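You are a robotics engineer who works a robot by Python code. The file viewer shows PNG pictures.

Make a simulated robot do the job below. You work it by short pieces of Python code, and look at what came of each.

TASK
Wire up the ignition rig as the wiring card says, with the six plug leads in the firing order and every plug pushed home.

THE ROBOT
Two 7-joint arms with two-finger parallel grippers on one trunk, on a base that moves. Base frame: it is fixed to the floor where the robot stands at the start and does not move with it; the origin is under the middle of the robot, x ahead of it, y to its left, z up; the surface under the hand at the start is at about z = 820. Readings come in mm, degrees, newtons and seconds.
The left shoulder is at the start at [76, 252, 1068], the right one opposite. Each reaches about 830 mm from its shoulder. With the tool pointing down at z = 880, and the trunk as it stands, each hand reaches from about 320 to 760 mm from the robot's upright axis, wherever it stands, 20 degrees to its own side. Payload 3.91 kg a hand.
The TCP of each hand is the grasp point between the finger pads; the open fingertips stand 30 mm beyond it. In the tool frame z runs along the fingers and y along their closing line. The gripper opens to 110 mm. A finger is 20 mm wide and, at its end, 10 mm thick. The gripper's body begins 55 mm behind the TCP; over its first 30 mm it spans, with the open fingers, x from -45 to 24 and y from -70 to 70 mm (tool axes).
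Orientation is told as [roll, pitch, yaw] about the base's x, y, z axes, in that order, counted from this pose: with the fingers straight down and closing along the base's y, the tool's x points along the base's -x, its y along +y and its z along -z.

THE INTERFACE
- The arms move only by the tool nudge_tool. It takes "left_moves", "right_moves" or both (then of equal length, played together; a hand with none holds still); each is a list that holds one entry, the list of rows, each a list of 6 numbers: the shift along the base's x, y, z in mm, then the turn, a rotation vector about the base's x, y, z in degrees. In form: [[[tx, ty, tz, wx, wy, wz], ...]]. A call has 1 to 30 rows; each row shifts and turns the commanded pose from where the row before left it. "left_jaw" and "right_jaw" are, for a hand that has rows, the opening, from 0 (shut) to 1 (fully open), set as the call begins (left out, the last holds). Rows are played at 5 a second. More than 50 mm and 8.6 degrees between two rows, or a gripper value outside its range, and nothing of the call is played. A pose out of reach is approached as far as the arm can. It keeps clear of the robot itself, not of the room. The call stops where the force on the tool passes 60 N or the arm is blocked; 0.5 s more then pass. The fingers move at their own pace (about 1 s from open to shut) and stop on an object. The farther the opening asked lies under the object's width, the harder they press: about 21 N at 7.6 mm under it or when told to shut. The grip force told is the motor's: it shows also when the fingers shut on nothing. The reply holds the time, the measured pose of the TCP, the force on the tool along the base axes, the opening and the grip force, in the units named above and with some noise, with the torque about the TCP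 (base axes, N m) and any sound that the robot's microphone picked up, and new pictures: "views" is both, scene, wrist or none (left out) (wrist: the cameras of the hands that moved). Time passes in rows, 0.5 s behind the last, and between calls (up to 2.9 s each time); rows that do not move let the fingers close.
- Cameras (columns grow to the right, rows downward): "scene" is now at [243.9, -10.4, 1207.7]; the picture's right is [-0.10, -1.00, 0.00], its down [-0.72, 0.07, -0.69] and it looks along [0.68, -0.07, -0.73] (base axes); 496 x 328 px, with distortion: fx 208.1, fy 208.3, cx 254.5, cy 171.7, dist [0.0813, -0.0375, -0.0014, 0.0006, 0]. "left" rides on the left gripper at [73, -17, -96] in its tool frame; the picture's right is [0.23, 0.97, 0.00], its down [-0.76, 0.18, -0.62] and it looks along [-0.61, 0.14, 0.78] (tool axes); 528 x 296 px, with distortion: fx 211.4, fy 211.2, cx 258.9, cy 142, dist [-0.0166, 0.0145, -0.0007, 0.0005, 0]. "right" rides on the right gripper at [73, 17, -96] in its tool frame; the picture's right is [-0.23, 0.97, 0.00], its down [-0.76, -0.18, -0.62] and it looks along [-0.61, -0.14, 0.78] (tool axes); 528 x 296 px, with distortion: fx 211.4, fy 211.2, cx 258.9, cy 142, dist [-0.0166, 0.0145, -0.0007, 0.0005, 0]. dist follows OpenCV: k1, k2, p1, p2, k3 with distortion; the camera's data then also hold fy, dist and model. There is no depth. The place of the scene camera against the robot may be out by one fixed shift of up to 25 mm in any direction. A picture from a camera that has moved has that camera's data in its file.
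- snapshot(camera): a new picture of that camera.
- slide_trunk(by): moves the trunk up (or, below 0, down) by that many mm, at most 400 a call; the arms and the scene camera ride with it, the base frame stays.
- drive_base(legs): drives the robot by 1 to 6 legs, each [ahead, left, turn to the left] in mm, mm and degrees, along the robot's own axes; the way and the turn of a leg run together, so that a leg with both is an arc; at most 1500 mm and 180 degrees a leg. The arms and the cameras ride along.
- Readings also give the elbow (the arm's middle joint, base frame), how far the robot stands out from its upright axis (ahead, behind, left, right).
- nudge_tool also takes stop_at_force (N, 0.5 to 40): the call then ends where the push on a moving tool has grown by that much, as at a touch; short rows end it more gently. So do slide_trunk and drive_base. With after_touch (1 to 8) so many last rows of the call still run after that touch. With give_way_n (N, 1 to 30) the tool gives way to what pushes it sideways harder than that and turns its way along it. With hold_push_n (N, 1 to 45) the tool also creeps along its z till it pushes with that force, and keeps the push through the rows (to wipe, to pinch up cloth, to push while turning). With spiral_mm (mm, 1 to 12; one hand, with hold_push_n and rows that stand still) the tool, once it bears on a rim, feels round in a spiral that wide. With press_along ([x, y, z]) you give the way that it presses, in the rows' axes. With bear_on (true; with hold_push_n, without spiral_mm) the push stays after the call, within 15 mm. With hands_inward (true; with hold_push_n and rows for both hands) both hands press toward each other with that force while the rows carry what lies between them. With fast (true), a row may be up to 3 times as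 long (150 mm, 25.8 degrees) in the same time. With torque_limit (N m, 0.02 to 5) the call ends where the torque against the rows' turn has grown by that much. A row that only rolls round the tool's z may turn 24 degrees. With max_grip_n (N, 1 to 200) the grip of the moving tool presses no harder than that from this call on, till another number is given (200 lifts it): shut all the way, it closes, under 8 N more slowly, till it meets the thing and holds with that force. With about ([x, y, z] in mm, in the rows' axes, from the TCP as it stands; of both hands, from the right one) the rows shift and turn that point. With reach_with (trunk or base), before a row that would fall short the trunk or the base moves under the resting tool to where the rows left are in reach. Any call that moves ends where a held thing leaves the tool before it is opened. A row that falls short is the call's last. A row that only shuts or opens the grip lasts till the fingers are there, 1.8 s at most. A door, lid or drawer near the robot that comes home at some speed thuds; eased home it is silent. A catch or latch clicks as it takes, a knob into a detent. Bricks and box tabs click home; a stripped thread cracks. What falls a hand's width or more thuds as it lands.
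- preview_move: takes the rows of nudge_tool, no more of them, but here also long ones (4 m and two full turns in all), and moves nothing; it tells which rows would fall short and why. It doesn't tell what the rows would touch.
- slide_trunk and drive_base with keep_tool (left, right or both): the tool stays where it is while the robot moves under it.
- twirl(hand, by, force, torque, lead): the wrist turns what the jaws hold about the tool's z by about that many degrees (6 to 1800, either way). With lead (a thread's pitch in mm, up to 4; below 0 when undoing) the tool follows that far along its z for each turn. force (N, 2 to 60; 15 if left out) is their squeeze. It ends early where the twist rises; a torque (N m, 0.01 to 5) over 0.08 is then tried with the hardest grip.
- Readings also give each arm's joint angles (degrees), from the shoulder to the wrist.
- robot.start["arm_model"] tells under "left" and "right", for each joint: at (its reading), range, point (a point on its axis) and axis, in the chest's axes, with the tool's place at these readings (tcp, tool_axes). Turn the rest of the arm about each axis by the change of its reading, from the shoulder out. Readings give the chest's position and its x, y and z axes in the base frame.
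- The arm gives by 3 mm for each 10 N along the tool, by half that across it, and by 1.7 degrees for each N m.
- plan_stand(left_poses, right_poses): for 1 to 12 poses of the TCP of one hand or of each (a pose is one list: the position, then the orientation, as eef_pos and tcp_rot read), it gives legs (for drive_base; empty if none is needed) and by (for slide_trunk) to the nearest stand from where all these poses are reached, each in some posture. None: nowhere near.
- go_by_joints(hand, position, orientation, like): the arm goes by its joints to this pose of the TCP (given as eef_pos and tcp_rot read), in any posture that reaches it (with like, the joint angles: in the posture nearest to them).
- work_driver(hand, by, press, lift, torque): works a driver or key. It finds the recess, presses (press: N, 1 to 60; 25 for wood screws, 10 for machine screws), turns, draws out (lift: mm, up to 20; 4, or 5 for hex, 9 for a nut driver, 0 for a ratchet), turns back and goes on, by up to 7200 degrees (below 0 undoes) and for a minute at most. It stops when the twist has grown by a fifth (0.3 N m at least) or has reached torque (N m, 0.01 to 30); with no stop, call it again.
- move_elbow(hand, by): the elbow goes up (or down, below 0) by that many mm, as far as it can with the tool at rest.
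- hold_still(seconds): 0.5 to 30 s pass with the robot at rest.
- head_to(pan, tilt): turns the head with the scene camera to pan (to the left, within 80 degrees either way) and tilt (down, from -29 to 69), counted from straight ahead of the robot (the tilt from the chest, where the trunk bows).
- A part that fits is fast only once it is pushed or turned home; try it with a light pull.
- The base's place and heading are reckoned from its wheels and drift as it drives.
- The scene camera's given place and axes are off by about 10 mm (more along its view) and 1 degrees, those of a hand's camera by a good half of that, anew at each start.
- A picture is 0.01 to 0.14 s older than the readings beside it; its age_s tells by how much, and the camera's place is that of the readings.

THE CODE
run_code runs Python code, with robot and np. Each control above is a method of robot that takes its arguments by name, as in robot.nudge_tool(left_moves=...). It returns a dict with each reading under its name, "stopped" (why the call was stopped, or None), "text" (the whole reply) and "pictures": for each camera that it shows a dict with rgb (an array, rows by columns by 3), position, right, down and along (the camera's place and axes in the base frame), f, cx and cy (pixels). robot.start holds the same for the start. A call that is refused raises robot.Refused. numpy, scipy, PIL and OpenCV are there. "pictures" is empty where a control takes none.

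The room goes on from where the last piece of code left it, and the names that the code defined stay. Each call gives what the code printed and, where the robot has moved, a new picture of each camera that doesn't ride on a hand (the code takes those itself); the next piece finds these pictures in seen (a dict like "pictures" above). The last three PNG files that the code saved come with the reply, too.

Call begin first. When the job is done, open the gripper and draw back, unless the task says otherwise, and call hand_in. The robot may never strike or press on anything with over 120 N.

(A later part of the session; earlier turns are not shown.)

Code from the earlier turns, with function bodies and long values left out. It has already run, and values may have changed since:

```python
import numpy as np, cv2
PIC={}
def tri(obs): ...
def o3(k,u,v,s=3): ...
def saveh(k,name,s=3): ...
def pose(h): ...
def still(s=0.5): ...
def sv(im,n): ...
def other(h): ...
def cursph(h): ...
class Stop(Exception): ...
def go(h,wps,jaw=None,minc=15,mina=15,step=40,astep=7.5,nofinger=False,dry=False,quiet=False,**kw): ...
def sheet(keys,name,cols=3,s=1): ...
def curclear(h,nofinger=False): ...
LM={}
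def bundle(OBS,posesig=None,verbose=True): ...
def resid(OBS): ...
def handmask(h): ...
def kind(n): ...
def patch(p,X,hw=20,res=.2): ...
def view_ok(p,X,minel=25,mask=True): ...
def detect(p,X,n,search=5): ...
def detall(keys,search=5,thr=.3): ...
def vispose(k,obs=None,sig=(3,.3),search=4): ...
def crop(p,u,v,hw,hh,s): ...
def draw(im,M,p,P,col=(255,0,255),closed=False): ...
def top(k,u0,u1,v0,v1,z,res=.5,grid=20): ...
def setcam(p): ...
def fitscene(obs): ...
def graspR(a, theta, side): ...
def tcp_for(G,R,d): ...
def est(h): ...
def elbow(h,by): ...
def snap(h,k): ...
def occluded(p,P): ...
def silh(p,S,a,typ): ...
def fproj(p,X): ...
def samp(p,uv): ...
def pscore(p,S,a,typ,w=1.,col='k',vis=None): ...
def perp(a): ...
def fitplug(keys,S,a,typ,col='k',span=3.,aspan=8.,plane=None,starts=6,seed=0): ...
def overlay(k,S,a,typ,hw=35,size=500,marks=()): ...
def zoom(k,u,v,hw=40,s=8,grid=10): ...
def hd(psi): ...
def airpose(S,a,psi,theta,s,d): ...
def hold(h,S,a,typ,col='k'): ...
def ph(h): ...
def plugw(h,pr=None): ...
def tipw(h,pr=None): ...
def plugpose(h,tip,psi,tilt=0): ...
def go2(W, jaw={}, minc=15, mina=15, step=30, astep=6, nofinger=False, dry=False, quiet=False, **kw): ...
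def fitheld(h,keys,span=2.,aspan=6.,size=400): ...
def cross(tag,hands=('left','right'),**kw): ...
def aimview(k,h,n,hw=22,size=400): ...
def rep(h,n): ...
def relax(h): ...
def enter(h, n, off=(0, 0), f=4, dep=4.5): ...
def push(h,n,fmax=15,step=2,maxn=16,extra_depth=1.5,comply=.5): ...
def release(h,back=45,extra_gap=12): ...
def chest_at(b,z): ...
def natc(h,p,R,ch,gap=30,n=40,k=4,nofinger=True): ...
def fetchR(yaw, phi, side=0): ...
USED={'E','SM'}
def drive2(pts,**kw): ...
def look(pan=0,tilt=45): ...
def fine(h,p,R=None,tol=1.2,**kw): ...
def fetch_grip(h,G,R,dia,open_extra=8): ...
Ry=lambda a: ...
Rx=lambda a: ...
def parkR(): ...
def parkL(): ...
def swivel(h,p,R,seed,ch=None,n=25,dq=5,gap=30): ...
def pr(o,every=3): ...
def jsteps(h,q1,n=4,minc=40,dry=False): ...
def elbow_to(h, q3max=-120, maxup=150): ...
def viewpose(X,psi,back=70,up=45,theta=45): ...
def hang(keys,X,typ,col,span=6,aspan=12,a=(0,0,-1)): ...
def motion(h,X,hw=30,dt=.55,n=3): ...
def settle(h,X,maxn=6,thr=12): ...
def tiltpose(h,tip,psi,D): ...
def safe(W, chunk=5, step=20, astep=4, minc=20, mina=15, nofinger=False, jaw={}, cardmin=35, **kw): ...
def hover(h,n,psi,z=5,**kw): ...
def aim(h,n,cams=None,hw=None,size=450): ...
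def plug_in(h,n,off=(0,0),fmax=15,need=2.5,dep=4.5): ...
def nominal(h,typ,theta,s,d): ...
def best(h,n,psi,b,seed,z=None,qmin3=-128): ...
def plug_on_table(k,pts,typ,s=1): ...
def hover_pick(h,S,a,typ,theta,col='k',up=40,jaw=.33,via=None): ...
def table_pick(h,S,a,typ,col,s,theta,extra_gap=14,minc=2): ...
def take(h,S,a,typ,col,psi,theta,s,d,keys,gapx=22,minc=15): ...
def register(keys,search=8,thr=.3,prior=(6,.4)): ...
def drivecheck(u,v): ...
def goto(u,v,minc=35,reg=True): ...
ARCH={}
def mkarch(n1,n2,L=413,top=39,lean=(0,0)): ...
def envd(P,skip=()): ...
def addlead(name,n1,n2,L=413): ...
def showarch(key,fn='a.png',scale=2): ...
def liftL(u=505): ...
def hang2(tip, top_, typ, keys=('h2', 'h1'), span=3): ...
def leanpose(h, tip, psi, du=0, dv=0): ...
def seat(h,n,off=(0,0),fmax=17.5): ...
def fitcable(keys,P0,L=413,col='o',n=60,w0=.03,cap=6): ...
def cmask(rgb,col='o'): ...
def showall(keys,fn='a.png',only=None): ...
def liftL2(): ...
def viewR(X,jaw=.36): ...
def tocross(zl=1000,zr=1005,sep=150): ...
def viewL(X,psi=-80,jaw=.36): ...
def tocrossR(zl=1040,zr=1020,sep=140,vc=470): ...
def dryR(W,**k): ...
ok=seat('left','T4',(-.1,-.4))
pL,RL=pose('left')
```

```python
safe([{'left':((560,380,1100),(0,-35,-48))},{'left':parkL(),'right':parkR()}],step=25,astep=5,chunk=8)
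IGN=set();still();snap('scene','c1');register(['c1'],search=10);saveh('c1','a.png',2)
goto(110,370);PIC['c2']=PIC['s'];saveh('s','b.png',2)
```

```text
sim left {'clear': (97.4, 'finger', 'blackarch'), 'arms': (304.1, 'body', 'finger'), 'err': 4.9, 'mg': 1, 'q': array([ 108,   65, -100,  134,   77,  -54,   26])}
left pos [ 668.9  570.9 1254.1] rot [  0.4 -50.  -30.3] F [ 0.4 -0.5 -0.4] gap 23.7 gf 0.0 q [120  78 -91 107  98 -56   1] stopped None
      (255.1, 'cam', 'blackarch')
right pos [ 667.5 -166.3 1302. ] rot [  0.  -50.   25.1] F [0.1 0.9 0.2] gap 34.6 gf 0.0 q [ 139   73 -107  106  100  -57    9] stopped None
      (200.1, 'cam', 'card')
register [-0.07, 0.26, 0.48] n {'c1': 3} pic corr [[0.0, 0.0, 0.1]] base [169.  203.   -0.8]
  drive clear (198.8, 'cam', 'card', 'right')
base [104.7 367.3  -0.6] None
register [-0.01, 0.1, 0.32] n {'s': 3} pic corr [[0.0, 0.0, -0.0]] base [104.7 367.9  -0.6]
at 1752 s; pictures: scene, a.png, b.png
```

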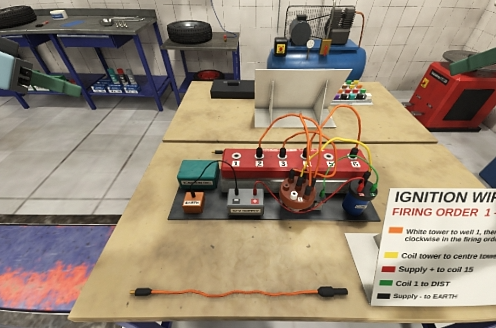

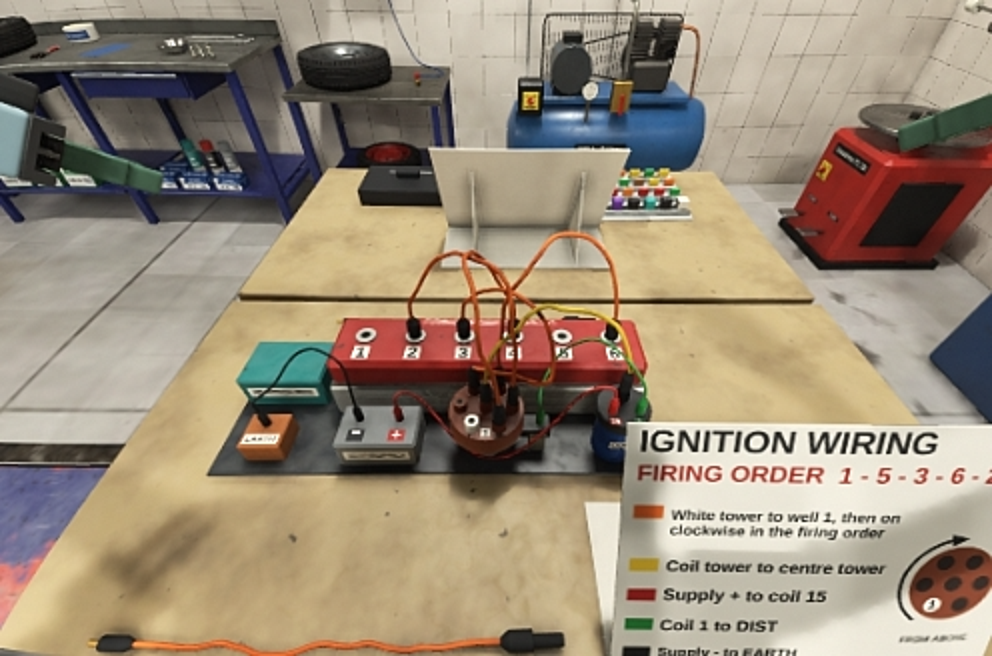

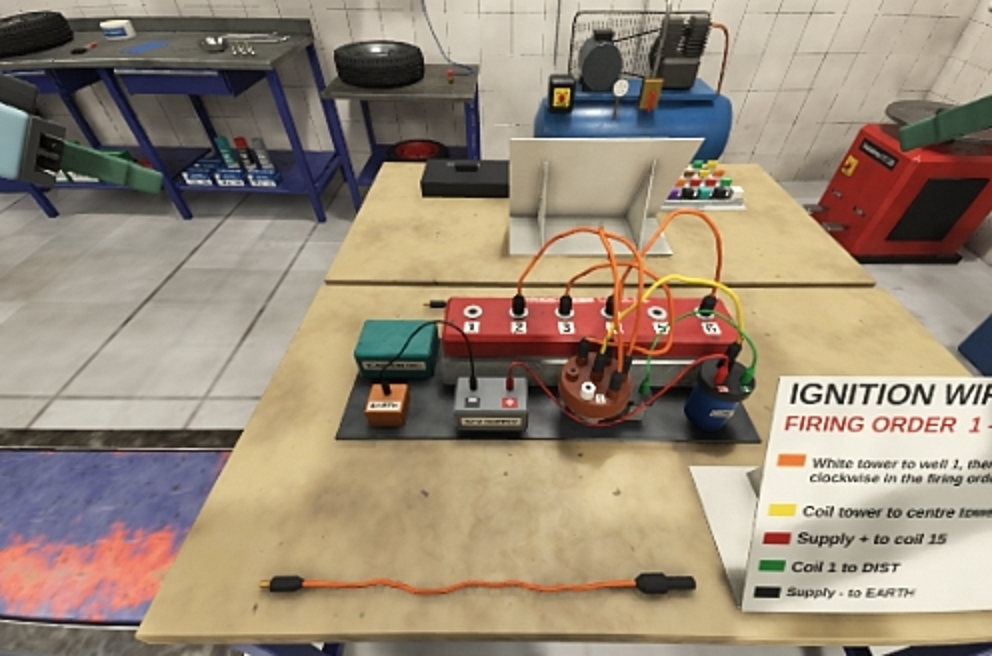

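```python
ARCH['a4']=fitcable(['c1','c2'],[LM['T4']+[0,0,39],(615,225,1030),(630,240,1085),(665,255,1125),(710,255,1140),(750,235,1110),(770,210,1050),LM['W4']+[0,0,39]],L=420,w0=.15,cap=3);print(np.round(ARCH['a4'][::6]))
goto(80,370)
P=setcam(PIC['c2']);S0,a0=plug_on_table('c2',[(259,584),(304,583)],'tow',2)
S0,a0=fitplug(['c2'],S0,a0,'tow','k',span=4,aspan=6,plane=np.array([0,0,1.]));print(S0,np.round(a0,3).tolist())
a1=a0;G=S0-16*a0;R=graspR(a1,48,[0,0,1]);p=tcp_for(G+4*a1+[0,0,40],R,0)
W=[((470,660,1080),(0,0,-75)),(p+[10,0,60],R),(p,R),(p-[0,0,45],R)]
go('left',W,dry=True,nofinger=True,step=35,astep=7)
safe([{'left':w} for w in W[:-1]],jaw={'left':.32},nofinger=True,step=30,astep=6,chunk=8,minc=12)
still();snap('left','k1')
S,a=fitplug(['k1'],S0,a0,'tow','k',span=4,aspan=6,plane=np.array([0,0,1.]));print(S,np.round(a,3).tolist())
sv(overlay('k1',S,a,'tow',size=600,hw=50),'a.png')
```

```text
len 417.9204543890998
[[ 613.  220.  979.]
 [ 622.  226. 1019.]
 [ 619.  237. 1061.]
 [ 627.  245. 1098.]
 [ 660.  249. 1127.]
 [ 697.  260. 1143.]
 [ 733.  254. 1127.]
 [ 760.  236. 1094.]
 [ 777.  218. 1060.]
 [ 779.  205. 1022.]]
  drive clear (197.4, 'finger', 'card', 'right')
base [ 84.2 371.3  -0.5] None
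register [0.01, -0.42, 0.08] n {'s': 3} pic corr [[-0.0, 0.0, 0.0]] base [ 83.6 371.4  -0.5]
[385.8 668.8 828. ] [-0.013, 1.0, 0.0]
  sim left {'clear': (36.1, 'body', 'table'), 'arms': (368.0, 'upper', 'upper'), 'err': 0.0, 'mg': 10, 'q': array([  88,   28, -128,  112,   65,  -97,    7])}
left pos [387.7 637.2 889.8] rot [  0.   42.1 -89.3] F [0.1 0.9 0.7] gap 35.7 gf 0.0 q [  93   31 -126  118   69 -101    7] stopped None
      (80.4, 'body', 'table')
[387.  669.1 828. ] [-0.004, 1.0, 0.0]
at 1760 s; pictures: scene, a.png
```

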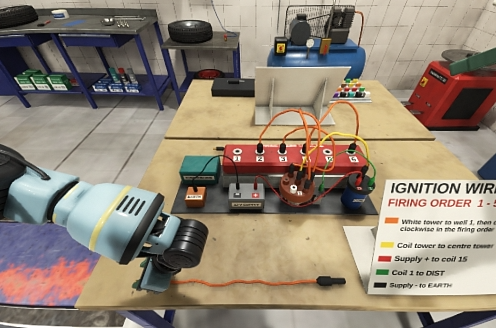

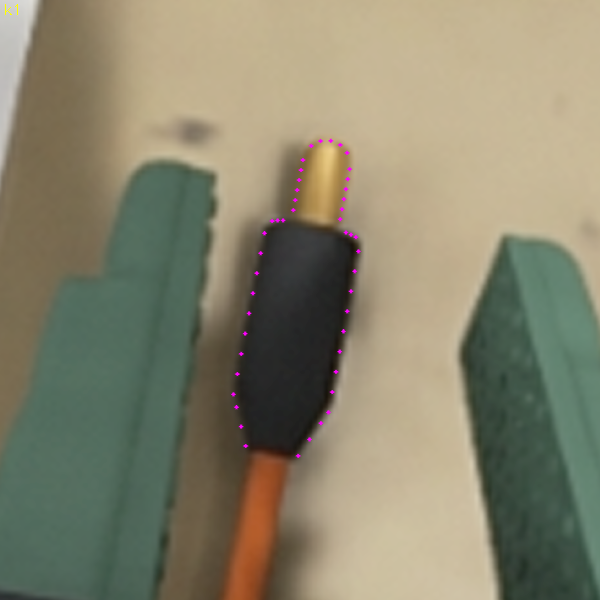

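```python
table_pick('left',S,a,'tow','k',16,48,extra_gap=16,minc=5)
safe([{'left':((425,610,960),(0,25,-88))},{'left':((460,565,1080),(0,-2,-85))},{'left':((480,535,1220),(0,-25,-85))}],step=15,astep=4,chunk=8,nofinger=True,minc=10)
go('left',[((480,535,1345),(0,-31,-85))],step=8,astep=3)
viewR(np.array([485,405,965.]),jaw=.4)
```

```text
>> stopped in row 6 (left hand): the force on the tool changed by as much as was asked; the commanded pose now lies on the row's line, as far along as the tool got
   at [-0.9 -0.2 -0.1]
left pos [386.5 634.3 848.7] rot [ -0.3  42.  -89.8] F [ 0.5 -0.1  1.1] gap 15.5 gf 21.0 q [  88   28 -127  112   65  -98    6] stopped None
  held left tow S [12.   0.  38.9] theta 48.0
left pos [ 479.6  534.4 1220.9] rot [ -0.  -25.1 -85.1] F [ 0.7 -0.5 -0.2] gap 15.5 gf 21.0 q [114  53 -83 114 115 -80 -21] stopped None
      (274.2, 'body', 'blackarch')
left pos [ 478.8  533.9 1344.9] rot [ -0.1 -30.8 -85.1] F [-0.2  0.4 -0.2] gap 15.5 gf 21.2 q [123  49 -76 101 126 -89 -21] stopped None
right pos [ 448.4  330.3 1028. ] rot [  0.1 -42.3  64.8] F [ 0.2 -0.3 -0.8] gap 44.1 gf 0.0 q [ 105   40 -114  130   52  -36   43] stopped None
      (118.8, 'body', 'a4')
  motion [8.5, 3.1] 1
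at 1789 s; pictures: scene, b.png, c.png
```

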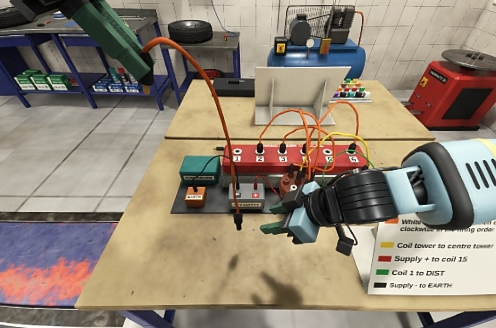

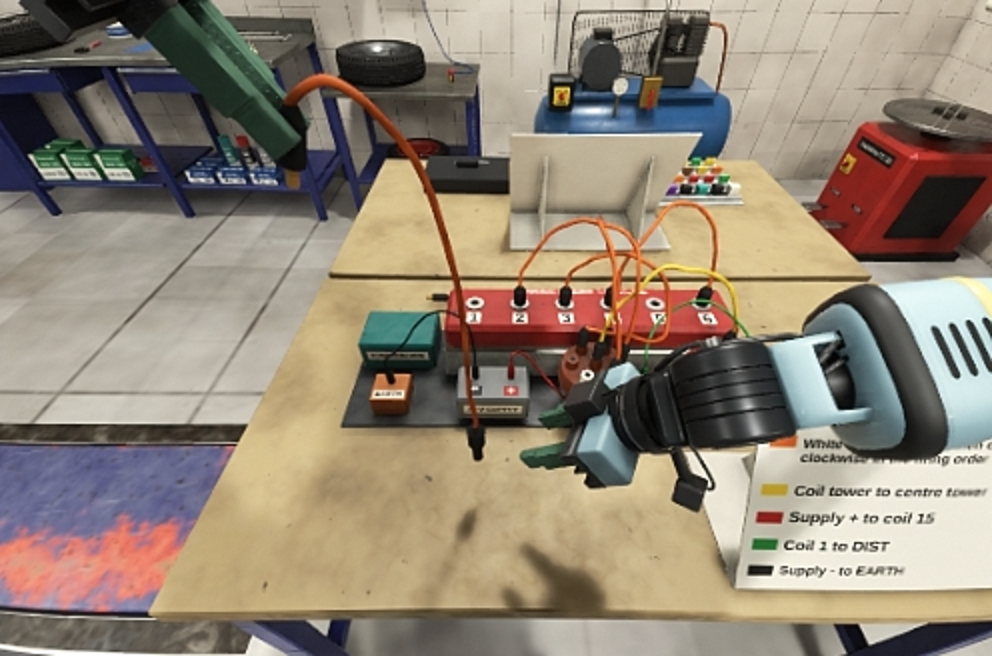

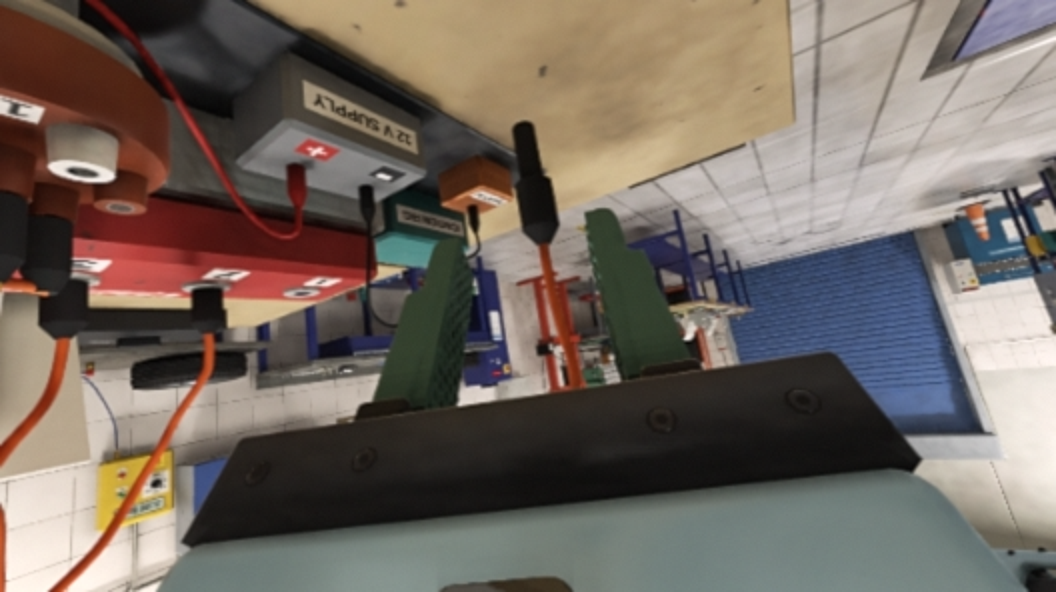

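```python
X,e=tri([o3('h2',476,436,2),o3('h1',537,203,2)]);print(X,e)
S,a=hang(['h1','h2'],X,'boot','k',span=3,aspan=5)
take('right',S,a,'boot','k',65,48,19,8,['h1','h2'],minc=20)
def tocross(zl=1000,zr=1005,sep=150,u=520):
    safe([{'left':((500,565,1200),(0,-36,-75)),'right':leanpose('right',(500,375,975),60,6,0)},
          {'left':leanpose('left',(u,580,zl+20),-58,8,0),'right':leanpose('right',(u,360,zr),52,8,0)}],step=15,astep=3,chunk=10)
    snap('scene','s');saveh('s','c.png',2)
    safe([{'left':leanpose('left',(u,470+sep/2,zl),-48,8,0),'right':leanpose('right',(u,470-sep/2,zr),45,8,0)}],step=12,astep=3,chunk=10)
    cross('x0',span=3);snap('scene','s');saveh('s','b.png',2)
tocross(1075,1060,130,505)
```

```text
[488.2 419.3 960.7] [0.5, 0.5]
  plug S [488.4 419.7 947.1] a [0.012, 0.005, -1.0]
  plug S [488.7 419.8 947.3] a [0.008, -0.0, -1.0]
right pos [478.6 404.3 982.8] rot [ -0.6 -47.6  65.4] F [ 0.2 -1.   0.5] gap 20.3 gf 21.2 q [  92   28 -108  116   39  -34   48] stopped None
  held right boot S [13.6  0.  36.6] theta 47.4
left pos [ 499.9  598.6 1146.4] rot [ -9.5 -43.7 -51.1] F [0.6 0.1 0. ] gap 15.5 gf 21.2 q [102  74 -87 123 107 -52 -10] stopped None
      (214.6, 'body', 'blackarch')
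right pos [ 504.   346.5 1131.3] rot [  8.1 -42.   46.1] F [ 0.1  0.1 -0.7] gap 20.3 gf 21.0 q [ 118   36 -107  122   75  -40   47] stopped None
      (109.6, 'body', 'a4')
left pos [ 500.1  547.2 1126.4] rot [ -8.2 -42.  -42.5] F [0.6 0.6 0.2] gap 15.5 gf 21.0 q [102  67 -90 129  85 -49  20] stopped None
      (194.1, 'body', 'blackarch')
right pos [ 501.1  393.3 1130.3] rot [  8.1 -41.7  39. ] F [-0.4 -0.9 -1.1] gap 20.3 gf 21.2 q [ 116   26 -104  120   65  -48   65] stopped None
      (133.9, 'body', 'a4')
  held left tow S [13.3  0.  39.4] theta 49.4
  held right boot S [14.3  0.  36. ] theta 48.6
at 1803 s; pictures: scene, c.png, a.png, b.png
```

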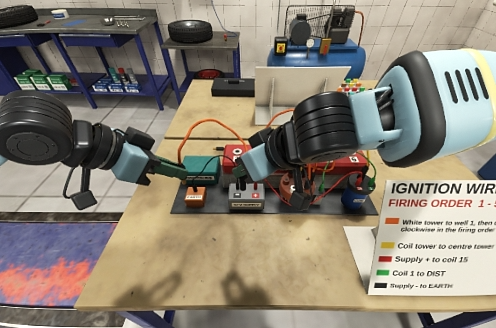

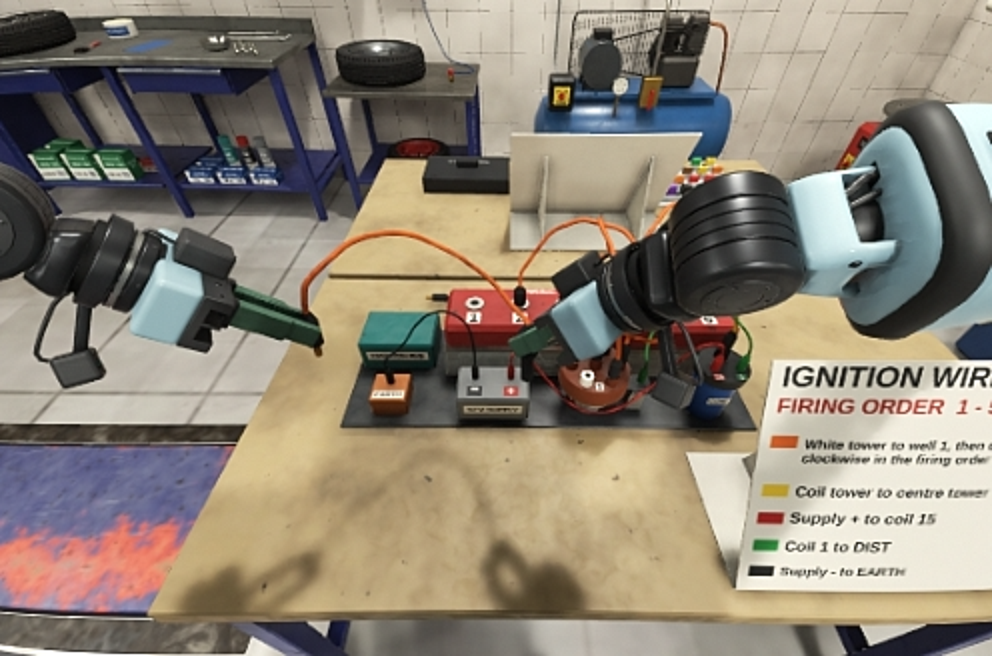

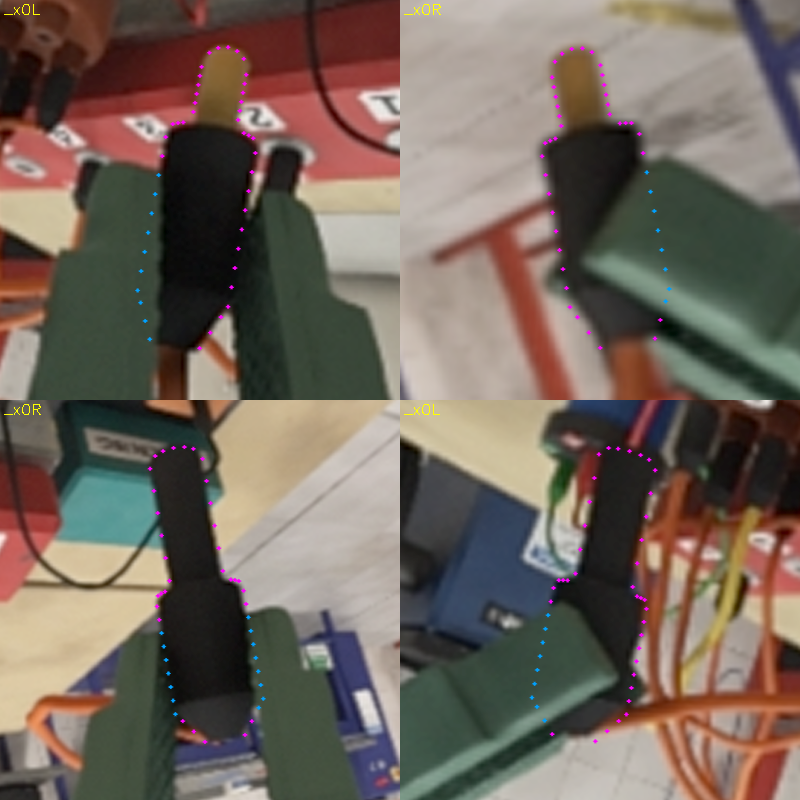

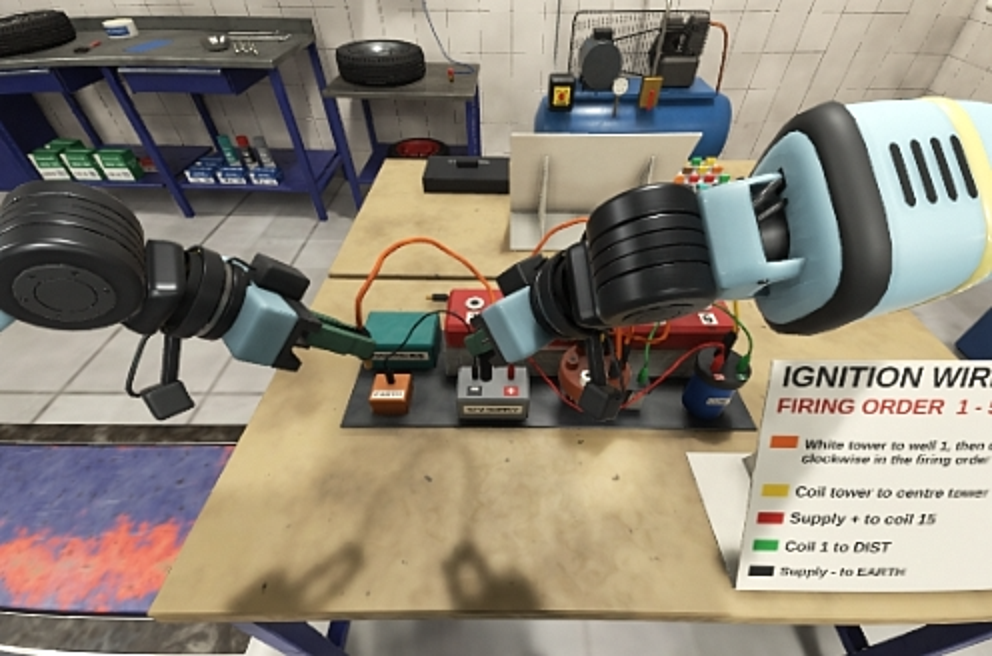

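```python
go2([{'left':leanpose('left',(510,630,1150),-55,0,0),'right':leanpose('right',(520,310,1140),65,0,0)}],step=10,astep=3,stop_at_force=2.5)
snap('scene','s');saveh('s','b.png',2)
go2([{'left':leanpose('left',(505,590,1185),-45,-5,0),'right':leanpose('right',(550,370,1190),72,-5,0)}],step=10,astep=3)
snap('scene','s');saveh('s','a.png',2)
```

```text
left pos [ 496.8  648.4 1202.5] rot [  0.2 -49.6 -55. ] F [-0.5  0.7 -0.4] gap 15.5 gf 21.1 q [104  83 -80 124 110 -53 -15] stopped None
right pos [ 513.6  294.5 1207.4] rot [ -0.1 -48.   64.9] F [ 0.5 -1.2 -0.6] gap 20.3 gf 21.0 q [ 122   48 -101  120  100  -40    7] stopped None
left pos [ 486.   606.3 1235.1] rot [  5.4 -52.8 -49.7] F [-0.3  1.   0.3] gap 15.5 gf 21.0 q [108  79 -79 134  91 -52  14] stopped None
right pos [ 537.6  353.3 1261.4] rot [ -7.8 -50.   78.1] F [-0.6  0.  -0.2] gap 20.3 gf 20.8 q [120  37 -94 108 106 -42  -3] stopped None
at 1811 s; pictures: scene, b.png, a.png
```

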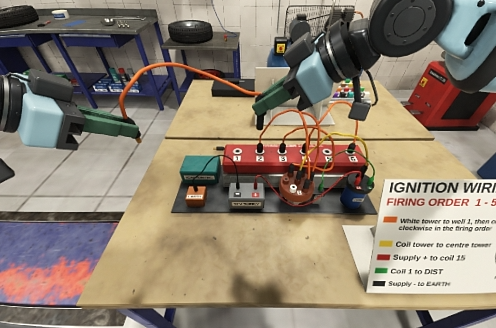

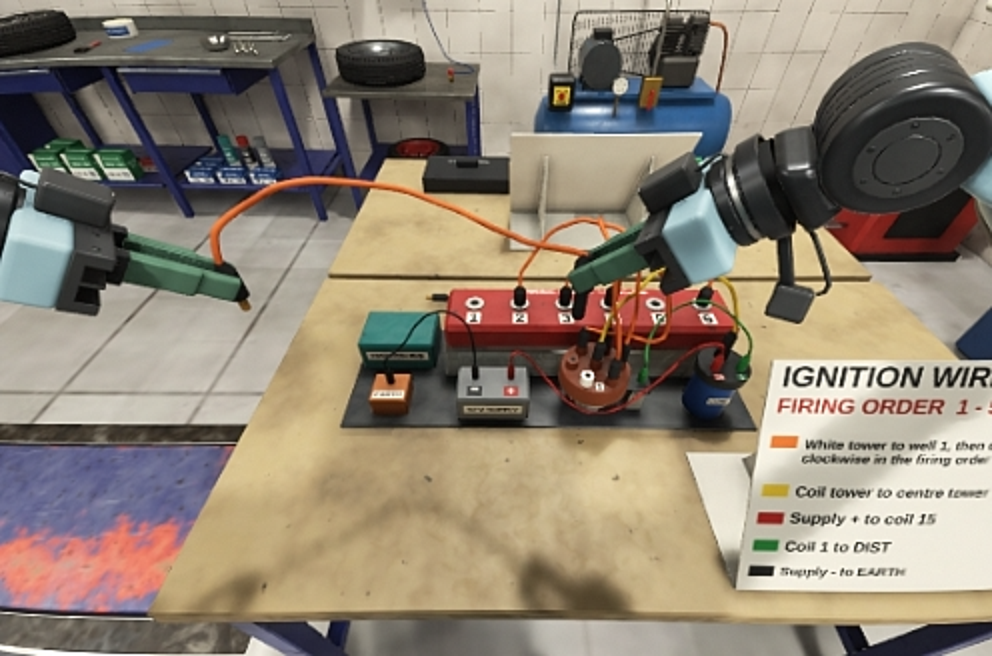

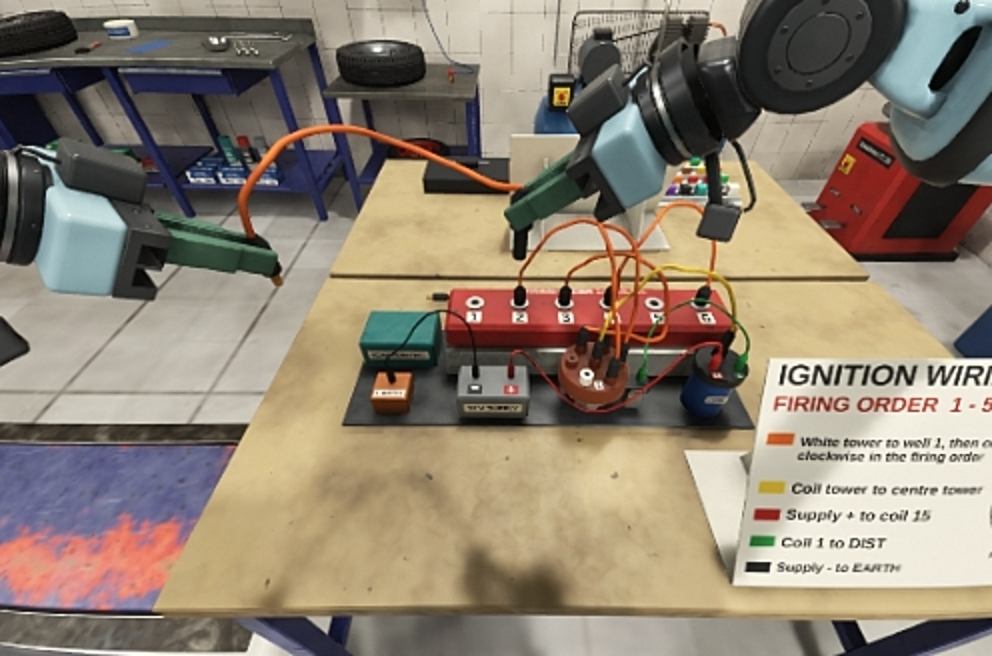

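```python
goto(256,190,minc=25)
saveh('s','a.png',2)
IGN={'a6','a3','a2','ay','ag','a4'}
safe([{'left':plugpose('left',(680,350,1180),-42),'right':plugpose('right',(790,150,1190),98)}],step=15,astep=3,chunk=10)
IGN=set()
for (u,v,ps,pf) in [(820,135,110,125),(815,140,115,128),(825,140,108,122)]:
    W=[plugpose('right',(u,v,1120),ps),plugpose('right',(u,v,970),ps),plugpose('right',LM['W5']+[8,8,12],pf),plugpose('right',LM['W5']+[0,0,-35],pf)]
    print(u,v,ps,pf)
    for i in (2,4):
        for IGN in (set(),{'a6','a3','a2','ay','ag','a4'}):go('right',W[:i],dry=True,nofinger=True,step=15,astep=3)
snap('scene','s');saveh('s','b.png',2)
```

```text
drive clear (81.3, 'finger', 'a6', 'right')
base [259.4 181.2  -0.7] None
register [0.04, -1.66, 2.09] n {'s': 3} pic corr [[-0.1, 0.1, 0.0]] base [257.8 183.2  -0.6]
left pos [ 664.6  362.  1229.5] rot [  0.3 -49.3 -42.3] F [ 0.8 -0.2  0.5] gap 15.5 gf 20.7 q [108  67 -80 134  82 -58  32] stopped None
      (228.7, 'cam', 'blackarch')
right pos [ 791.2  131.9 1260.4] rot [  0.5 -48.5  97.7] F [ 0.6  0.2 -0.5] gap 20.3 gf 21.3 q [107  25 -81  67 132 -76 -55] stopped None
      (140.5, 'upper', 'card')
820 135 110 125
  sim right {'clear': (8.1, 'body', 'a6'), 'arms': (200.8, 'finger', 'finger'), 'err': 0.3, 'mg': 26, 'q': array([ 88,  15, -84,  42, 130, -81, -89])}
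  sim right {'clear': (53.5, 'upper', 'card'), 'arms': (200.8, 'finger', 'finger'), 'err': 0.3, 'mg': 26, 'q': array([ 88,  15, -84,  42, 130, -81, -89])}
  sim right {'clear': (2.9, 'body', 'a6'), 'arms': (200.8, 'finger', 'finger'), 'err': 0.3, 'mg': 24, 'q': array([  83,   14,  -86,   41,  128,  -89, -103])}
  sim right {'clear': (16.9, 'body', 'pW6'), 'arms': (200.8, 'finger', 'finger'), 'err': 0.3, 'mg': 24, 'q': array([  83,   14,  -86,   41,  128,  -89, -103])}
815 140 115 128
  sim right {'clear': (7.8, 'body', 'a6'), 'arms': (199.8, 'finger', 'finger'), 'err': 0.3, 'mg': 21, 'q': array([ 88,  11, -84,  36, 130, -87, -95])}
  sim right {'clear': (55.5, 'upper', 'card'), 'arms': (199.8, 'finger', 'finger'), 'err': 0.3, 'mg': 21, 'q': array([ 88,  11, -84,  36, 130, -87, -95])}
  sim right {'clear': (0.9, 'body', 'a6'), 'arms': (199.8, 'finger', 'finger'), 'err': 0.3, 'mg': 20, 'q': array([  84,   11,  -86,   36,  128,  -92, -107])}
  sim right {'clear': (16.9, 'body', 'pW6'), 'arms': (199.8, 'finger', 'finger'), 'err': 0.3, 'mg': 20, 'q': array([  84,   11,  -86,   36,  128,  -92, -107])}
825 140 108 122
  sim right {'clear': (4.1, 'body', 'a6'), 'arms': (200.4, 'finger', 'finger'), 'err': 0.3, 'mg': 27, 'q': array([ 88,  15, -84,  42, 130, -79, -88])}
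  sim right {'clear': (53.5, 'upper', 'card'), 'arms': (200.4, 'finger', 'finger'), 'err': 0.3, 'mg': 27, 'q': array([ 88,  15, -84,  42, 130, -79, -88])}
  sim right {'clear': (0.9, 'body', 'a6'), 'arms': (200.4, 'finger', 'finger'), 'err': 0.3, 'mg': 27, 'q': array([  83,   16,  -86,   45,  128,  -85, -100])}
  sim right {'clear': (16.9, 'body', 'pW6'), 'arms': (200.4, 'finger', 'finger'), 'err': 0.3, 'mg': 27, 'q': array([  83,   16,  -86,   45,  128,  -85, -100])}
at 1817 s; pictures: scene, a.png, b.png
```

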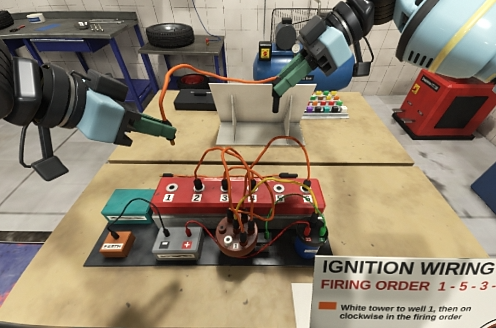

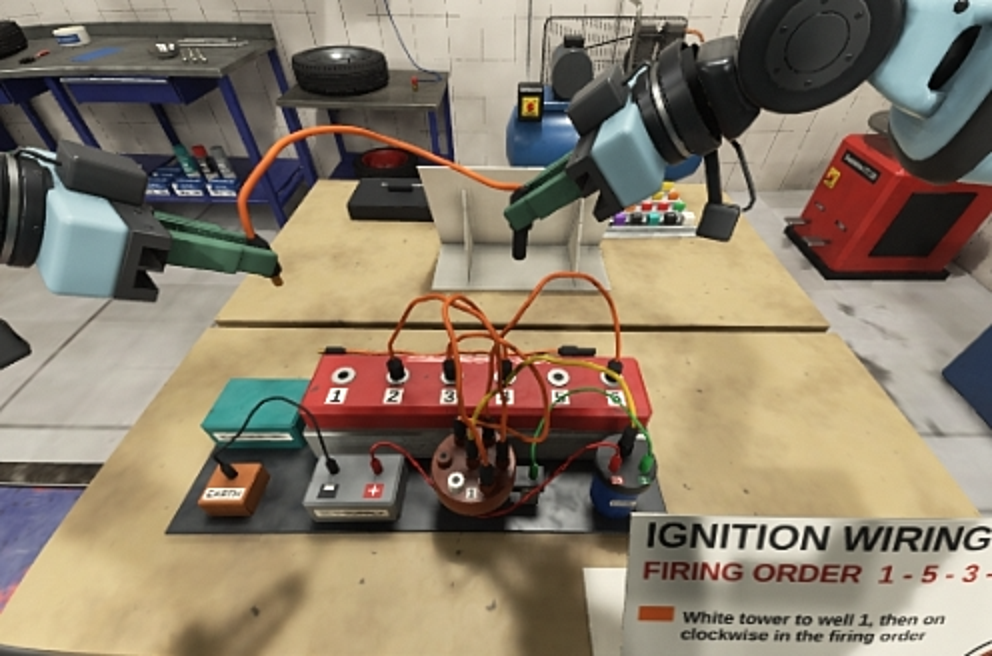

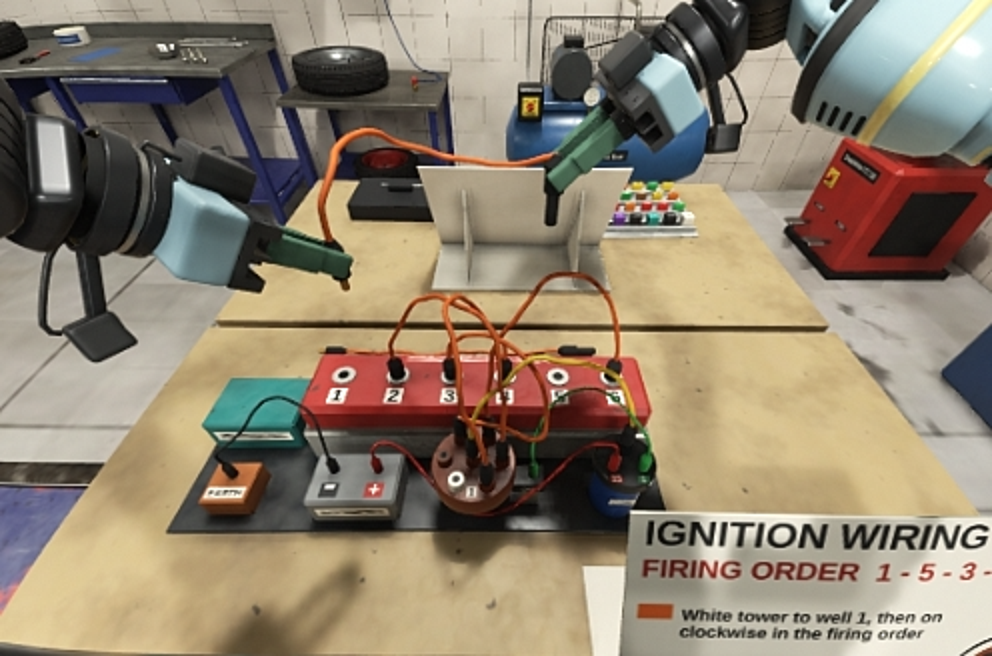

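```python
IGN={'a6','a3','a2','ay','ag','a4'}
go2([{'left':plugpose('left',(665,310,1180),-42),'right':plugpose('right',(822,138,1125),112)},{'left':plugpose('left',(650,295,1150),-42),'right':plugpose('right',(820,138,975),115)}],step=10,astep=3,stop_at_force=3,nofinger=True)
print(curclear('right',True))
still();snap('scene','s');snap('left','aL');snap('right','aR')
saveh('s','a.png',2);saveh('aL','b.png',2);saveh('aR','c.png',2)
```

```text
left pos [ 635.   311.2 1202.4] rot [ -0.2 -49.8 -41.9] F [ 0.6 -1.3  0.1] gap 15.5 gf 20.2 q [107  60 -82 141  69 -60  49] stopped None
right pos [ 830.6  121.7 1043.5] rot [ -0.5 -48.7 115.3] F [ 0.9 -0.2 -0.2] gap 20.3 gf 20.6 q [ 89   9 -82  32 128 -89 -96] stopped None
(56.7, 'upper', 'card')
at 1827 s; pictures: scene, a.png, b.png, c.png
```

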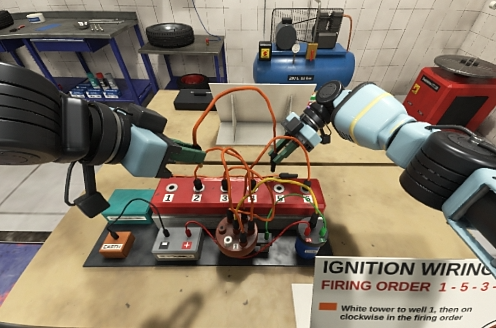

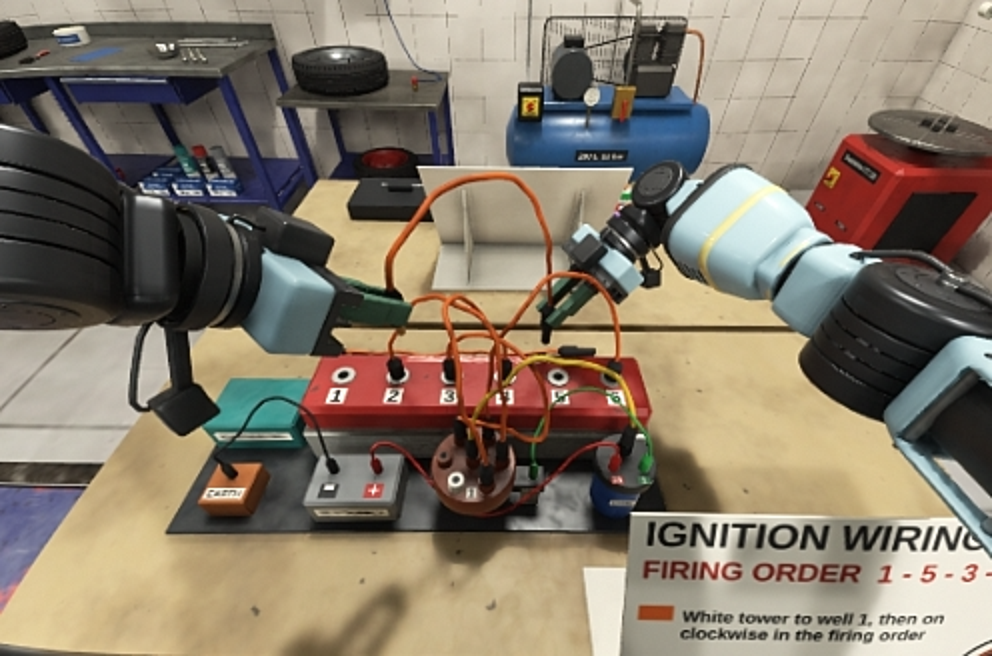

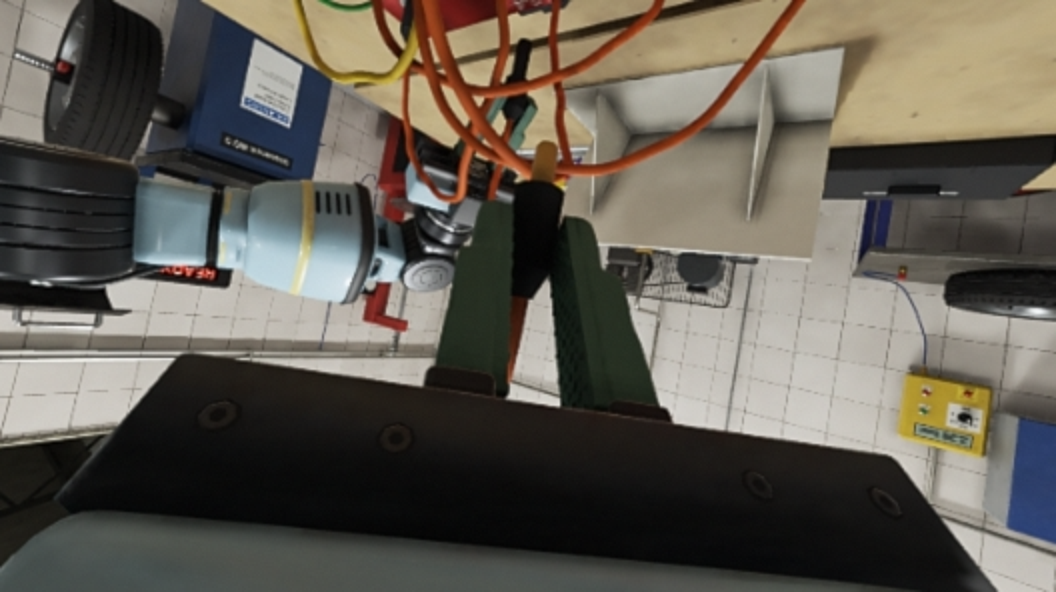

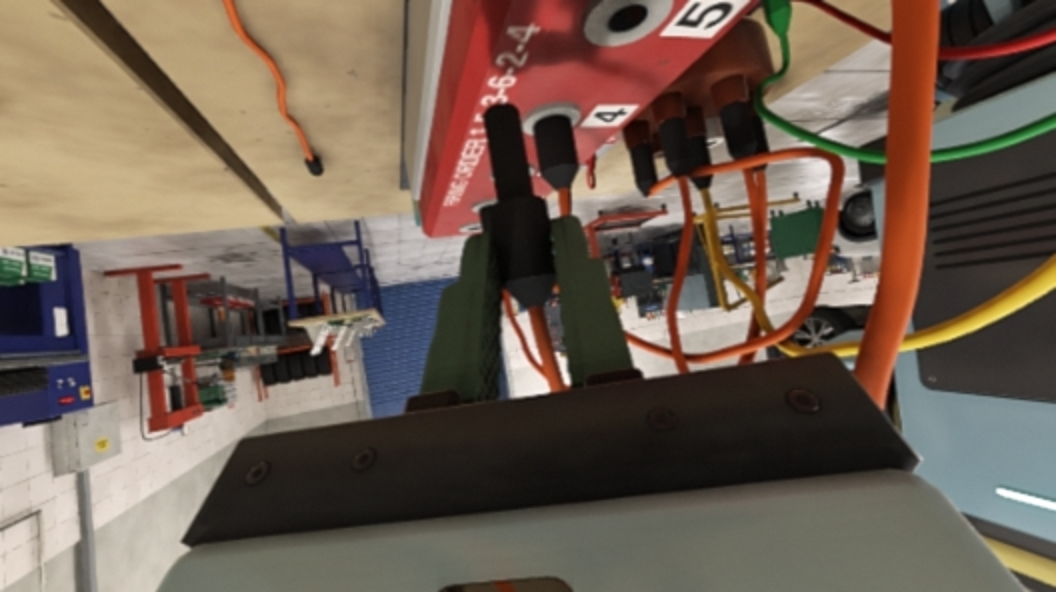

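```python
go('right',[plugpose('right',LM['W5']+[18,12,16],125),plugpose('right',LM['W5']+[0,0,6],127)],step=6,astep=2,nofinger=True,minc=8,stop_at_force=3)
still();snap('scene','s');snap('left','aL');snap('right','aR');register(['aR','aL','s'],search=4)
fine('right',*plugpose('right',LM['W5']+[0,0,5],127));still();aim('right','W5',cams=('right','scene'));saveh('aS','b.png',2);saveh('aR','c.png',2);print(curclear('right',True))
```

```text
right pos [ 782.6  106.1 1025.1] rot [  0.2 -48.4 126.5] F [-0.1  0.4  0.2] gap 20.3 gf 20.2 q [  87   16  -85   46  129  -91 -100] stopped None
register [0.01, 0.06, 0.06] n {'aR': 0, 'aL': 0, 's': 2} pic corr [[-0.0, -0.0, -0.0], [0.0, -0.0, -0.0], [0.0, 0.0, -0.0]] base [257.9 183.3  -0.6]
   own pic: tip- W5 [1.  0.5 4.2] F [-0.1  0.8  0. ]
(44.9, 'upper', 'card')
at 1831 s; pictures: scene, a.png, b.png, c.png
```

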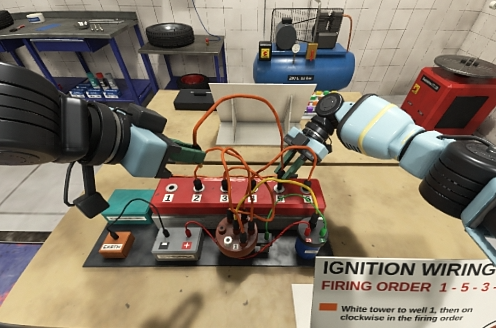

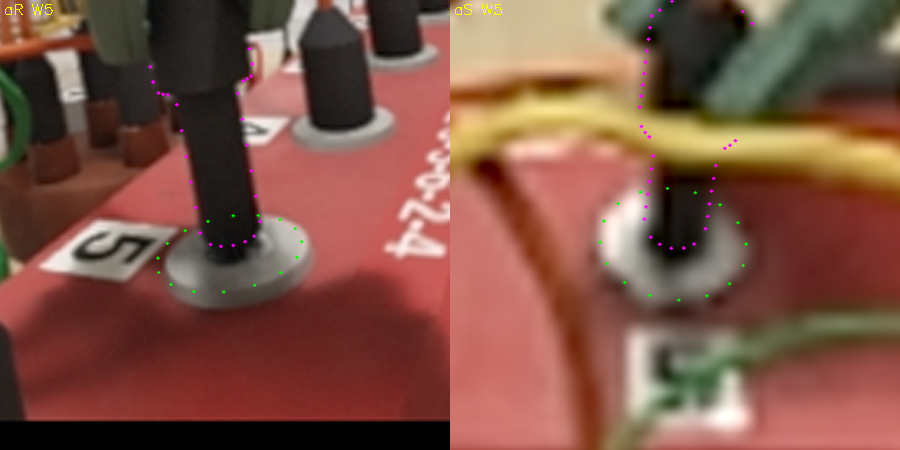

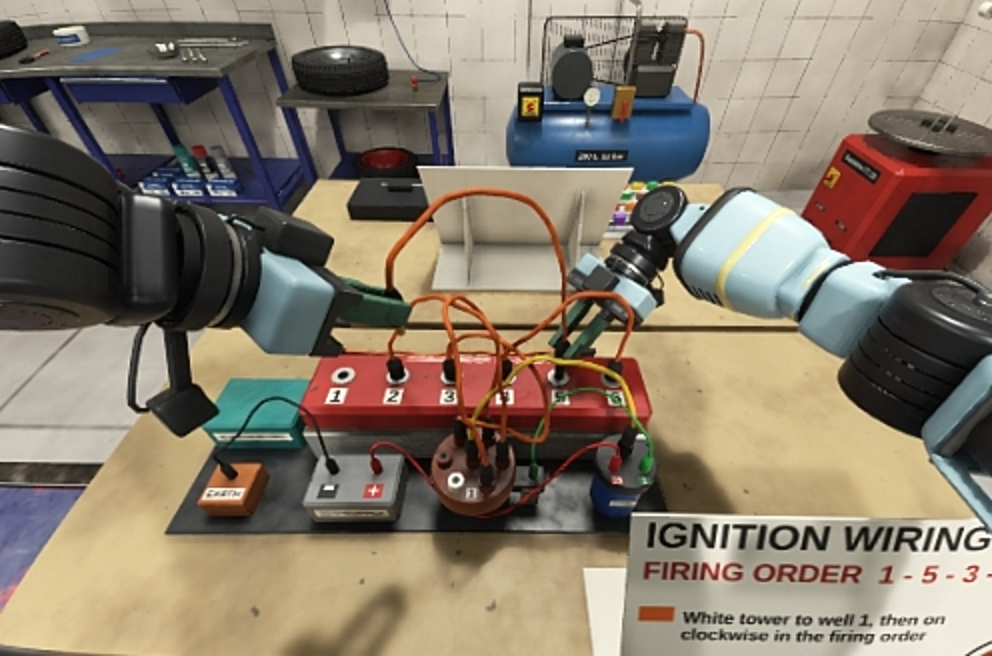

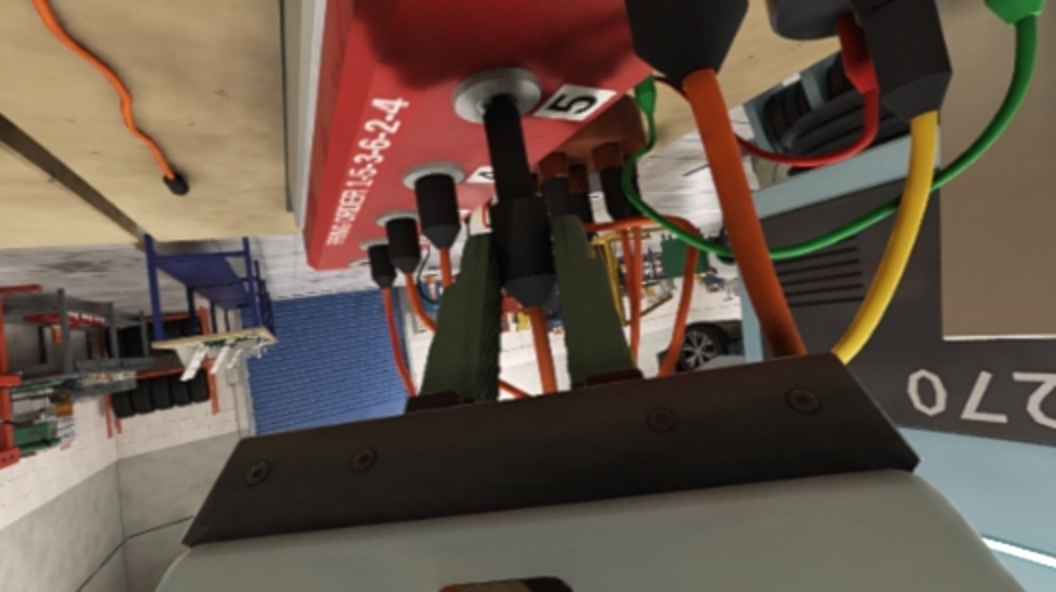

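```python
elbow('right',20)
ok=seat('right','W5',(1.3,1.2));aim('right','W5',cams=('right','scene'))
if ok:relax('right');USED.add('W5')
saveh('aS','b.png',2)
```

```text
right pos [ 783.7  105.2 1021.8] rot [ -0.  -48.9 127.3] F [ 1.  -0.2 -0.1] gap 20.3 gf 21.1 q [  91   15  -96   43  139  -89 -104] stopped None
   elbow [ 591.1 -127.2 1205.4] (45.8, 'finger', 'pW6')
   tip- W5 [1.9 1.  3.5] F [-0.1  0.7  0. ] gap 20.3
   >> stopped in row 6 (right hand): the force on the tool changed by as much as was asked; the commanded pose now lies on the row's line, as far along as the tool got
   tip- W5 [1.3 1.2 0.5] F [-1.1 -1.1  0.4] gap 20.3
   tip- W5 [1.3 1.3 0.2] F [-0.6 -0.2  2.4] gap 20.3
   tip- W5 [0.9 1.3 0.4] F [-2.9 -0.4  5.2] gap 20.3
   tip- W5 [ 0.9  0.5 -0.3] F [-2.9 -1.1  4.7] gap 20.3
   tip- W5 [ 0.7  1.3 -0.7] F [-2.3 -2.   5.6] gap 20.3
   tip- W5 [-0.2  0.9 -4.3] F [-3.4 -2.8  0.7] gap 20.3
   tip- W5 [-0.4  0.3 -7.3] F [-2.6 -2.6  0.2] gap 20.3
   tip- W5 [  0.1   0.4 -10.2] F [-1.6 -1.9  1. ] gap 20.3
   tip- W5 [  0.2   0.4 -11.7] F [-3.5 -1.8  3.2] gap 20.3
   tip- W5 [  0.1   0.7 -15. ] F [-1.8 -2.2  4.1] gap 20.3
   tip- W5 [  0.7   0.7 -17.8] F [-2.9 -2.4  3.7] gap 20.3
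   tip- W5 [ -0.7   0.5 -19. ] F [-2.2 -2.4  7.8] gap 20.3
   tip- W5 [  0.3   0.6 -19.6] F [-1.6 -1.7  9.2] gap 20.3
   tip- W5 [  0.1   0.8 -20.3] F [-1.6 -2.7 13.5] gap 20.3
   tip- W5 [ -0.6   0.2 -21. ] F [-0.9 -0.6 17.1] gap 20.3
   tip- W5 [ -0.5   0.2 -21.5] F [-1.7 -1.5 19.1] gap 20.3
   tip- W5 [ -0.2   0.8 -25.5] F [-0.9  0.1 14.4] gap 20.3
   tip- W5 [ -0.4   1.  -27.4] F [-1.7 -1.6 14.2] gap 20.3
   tip- W5 [ -1.1   0.6 -29. ] F [ 0.1  0.7 14.1] gap 20.3
   tip- W5 [ -0.7   0.7 -30.6] F [-1.2 -1.3 13.5] gap 20.3
   >> heard: snap
   tip- W5 [ -0.6   1.  -33.2] F [-2.1 -0.9 14.7] gap 20.3
   tip- W5 [ -0.    1.  -35.1] F [-1.2 -1.3 17.9] gap 20.3
snap True (15.4, 'body', 'pW6')
   own pic: tip- W5 [  0.8   1.5 -35.4] F [-1.2 -1.3 17.9]
   relaxed F [1.3 1.7 3.8]
at 1860 s; pictures: scene, a.png, b.png
```

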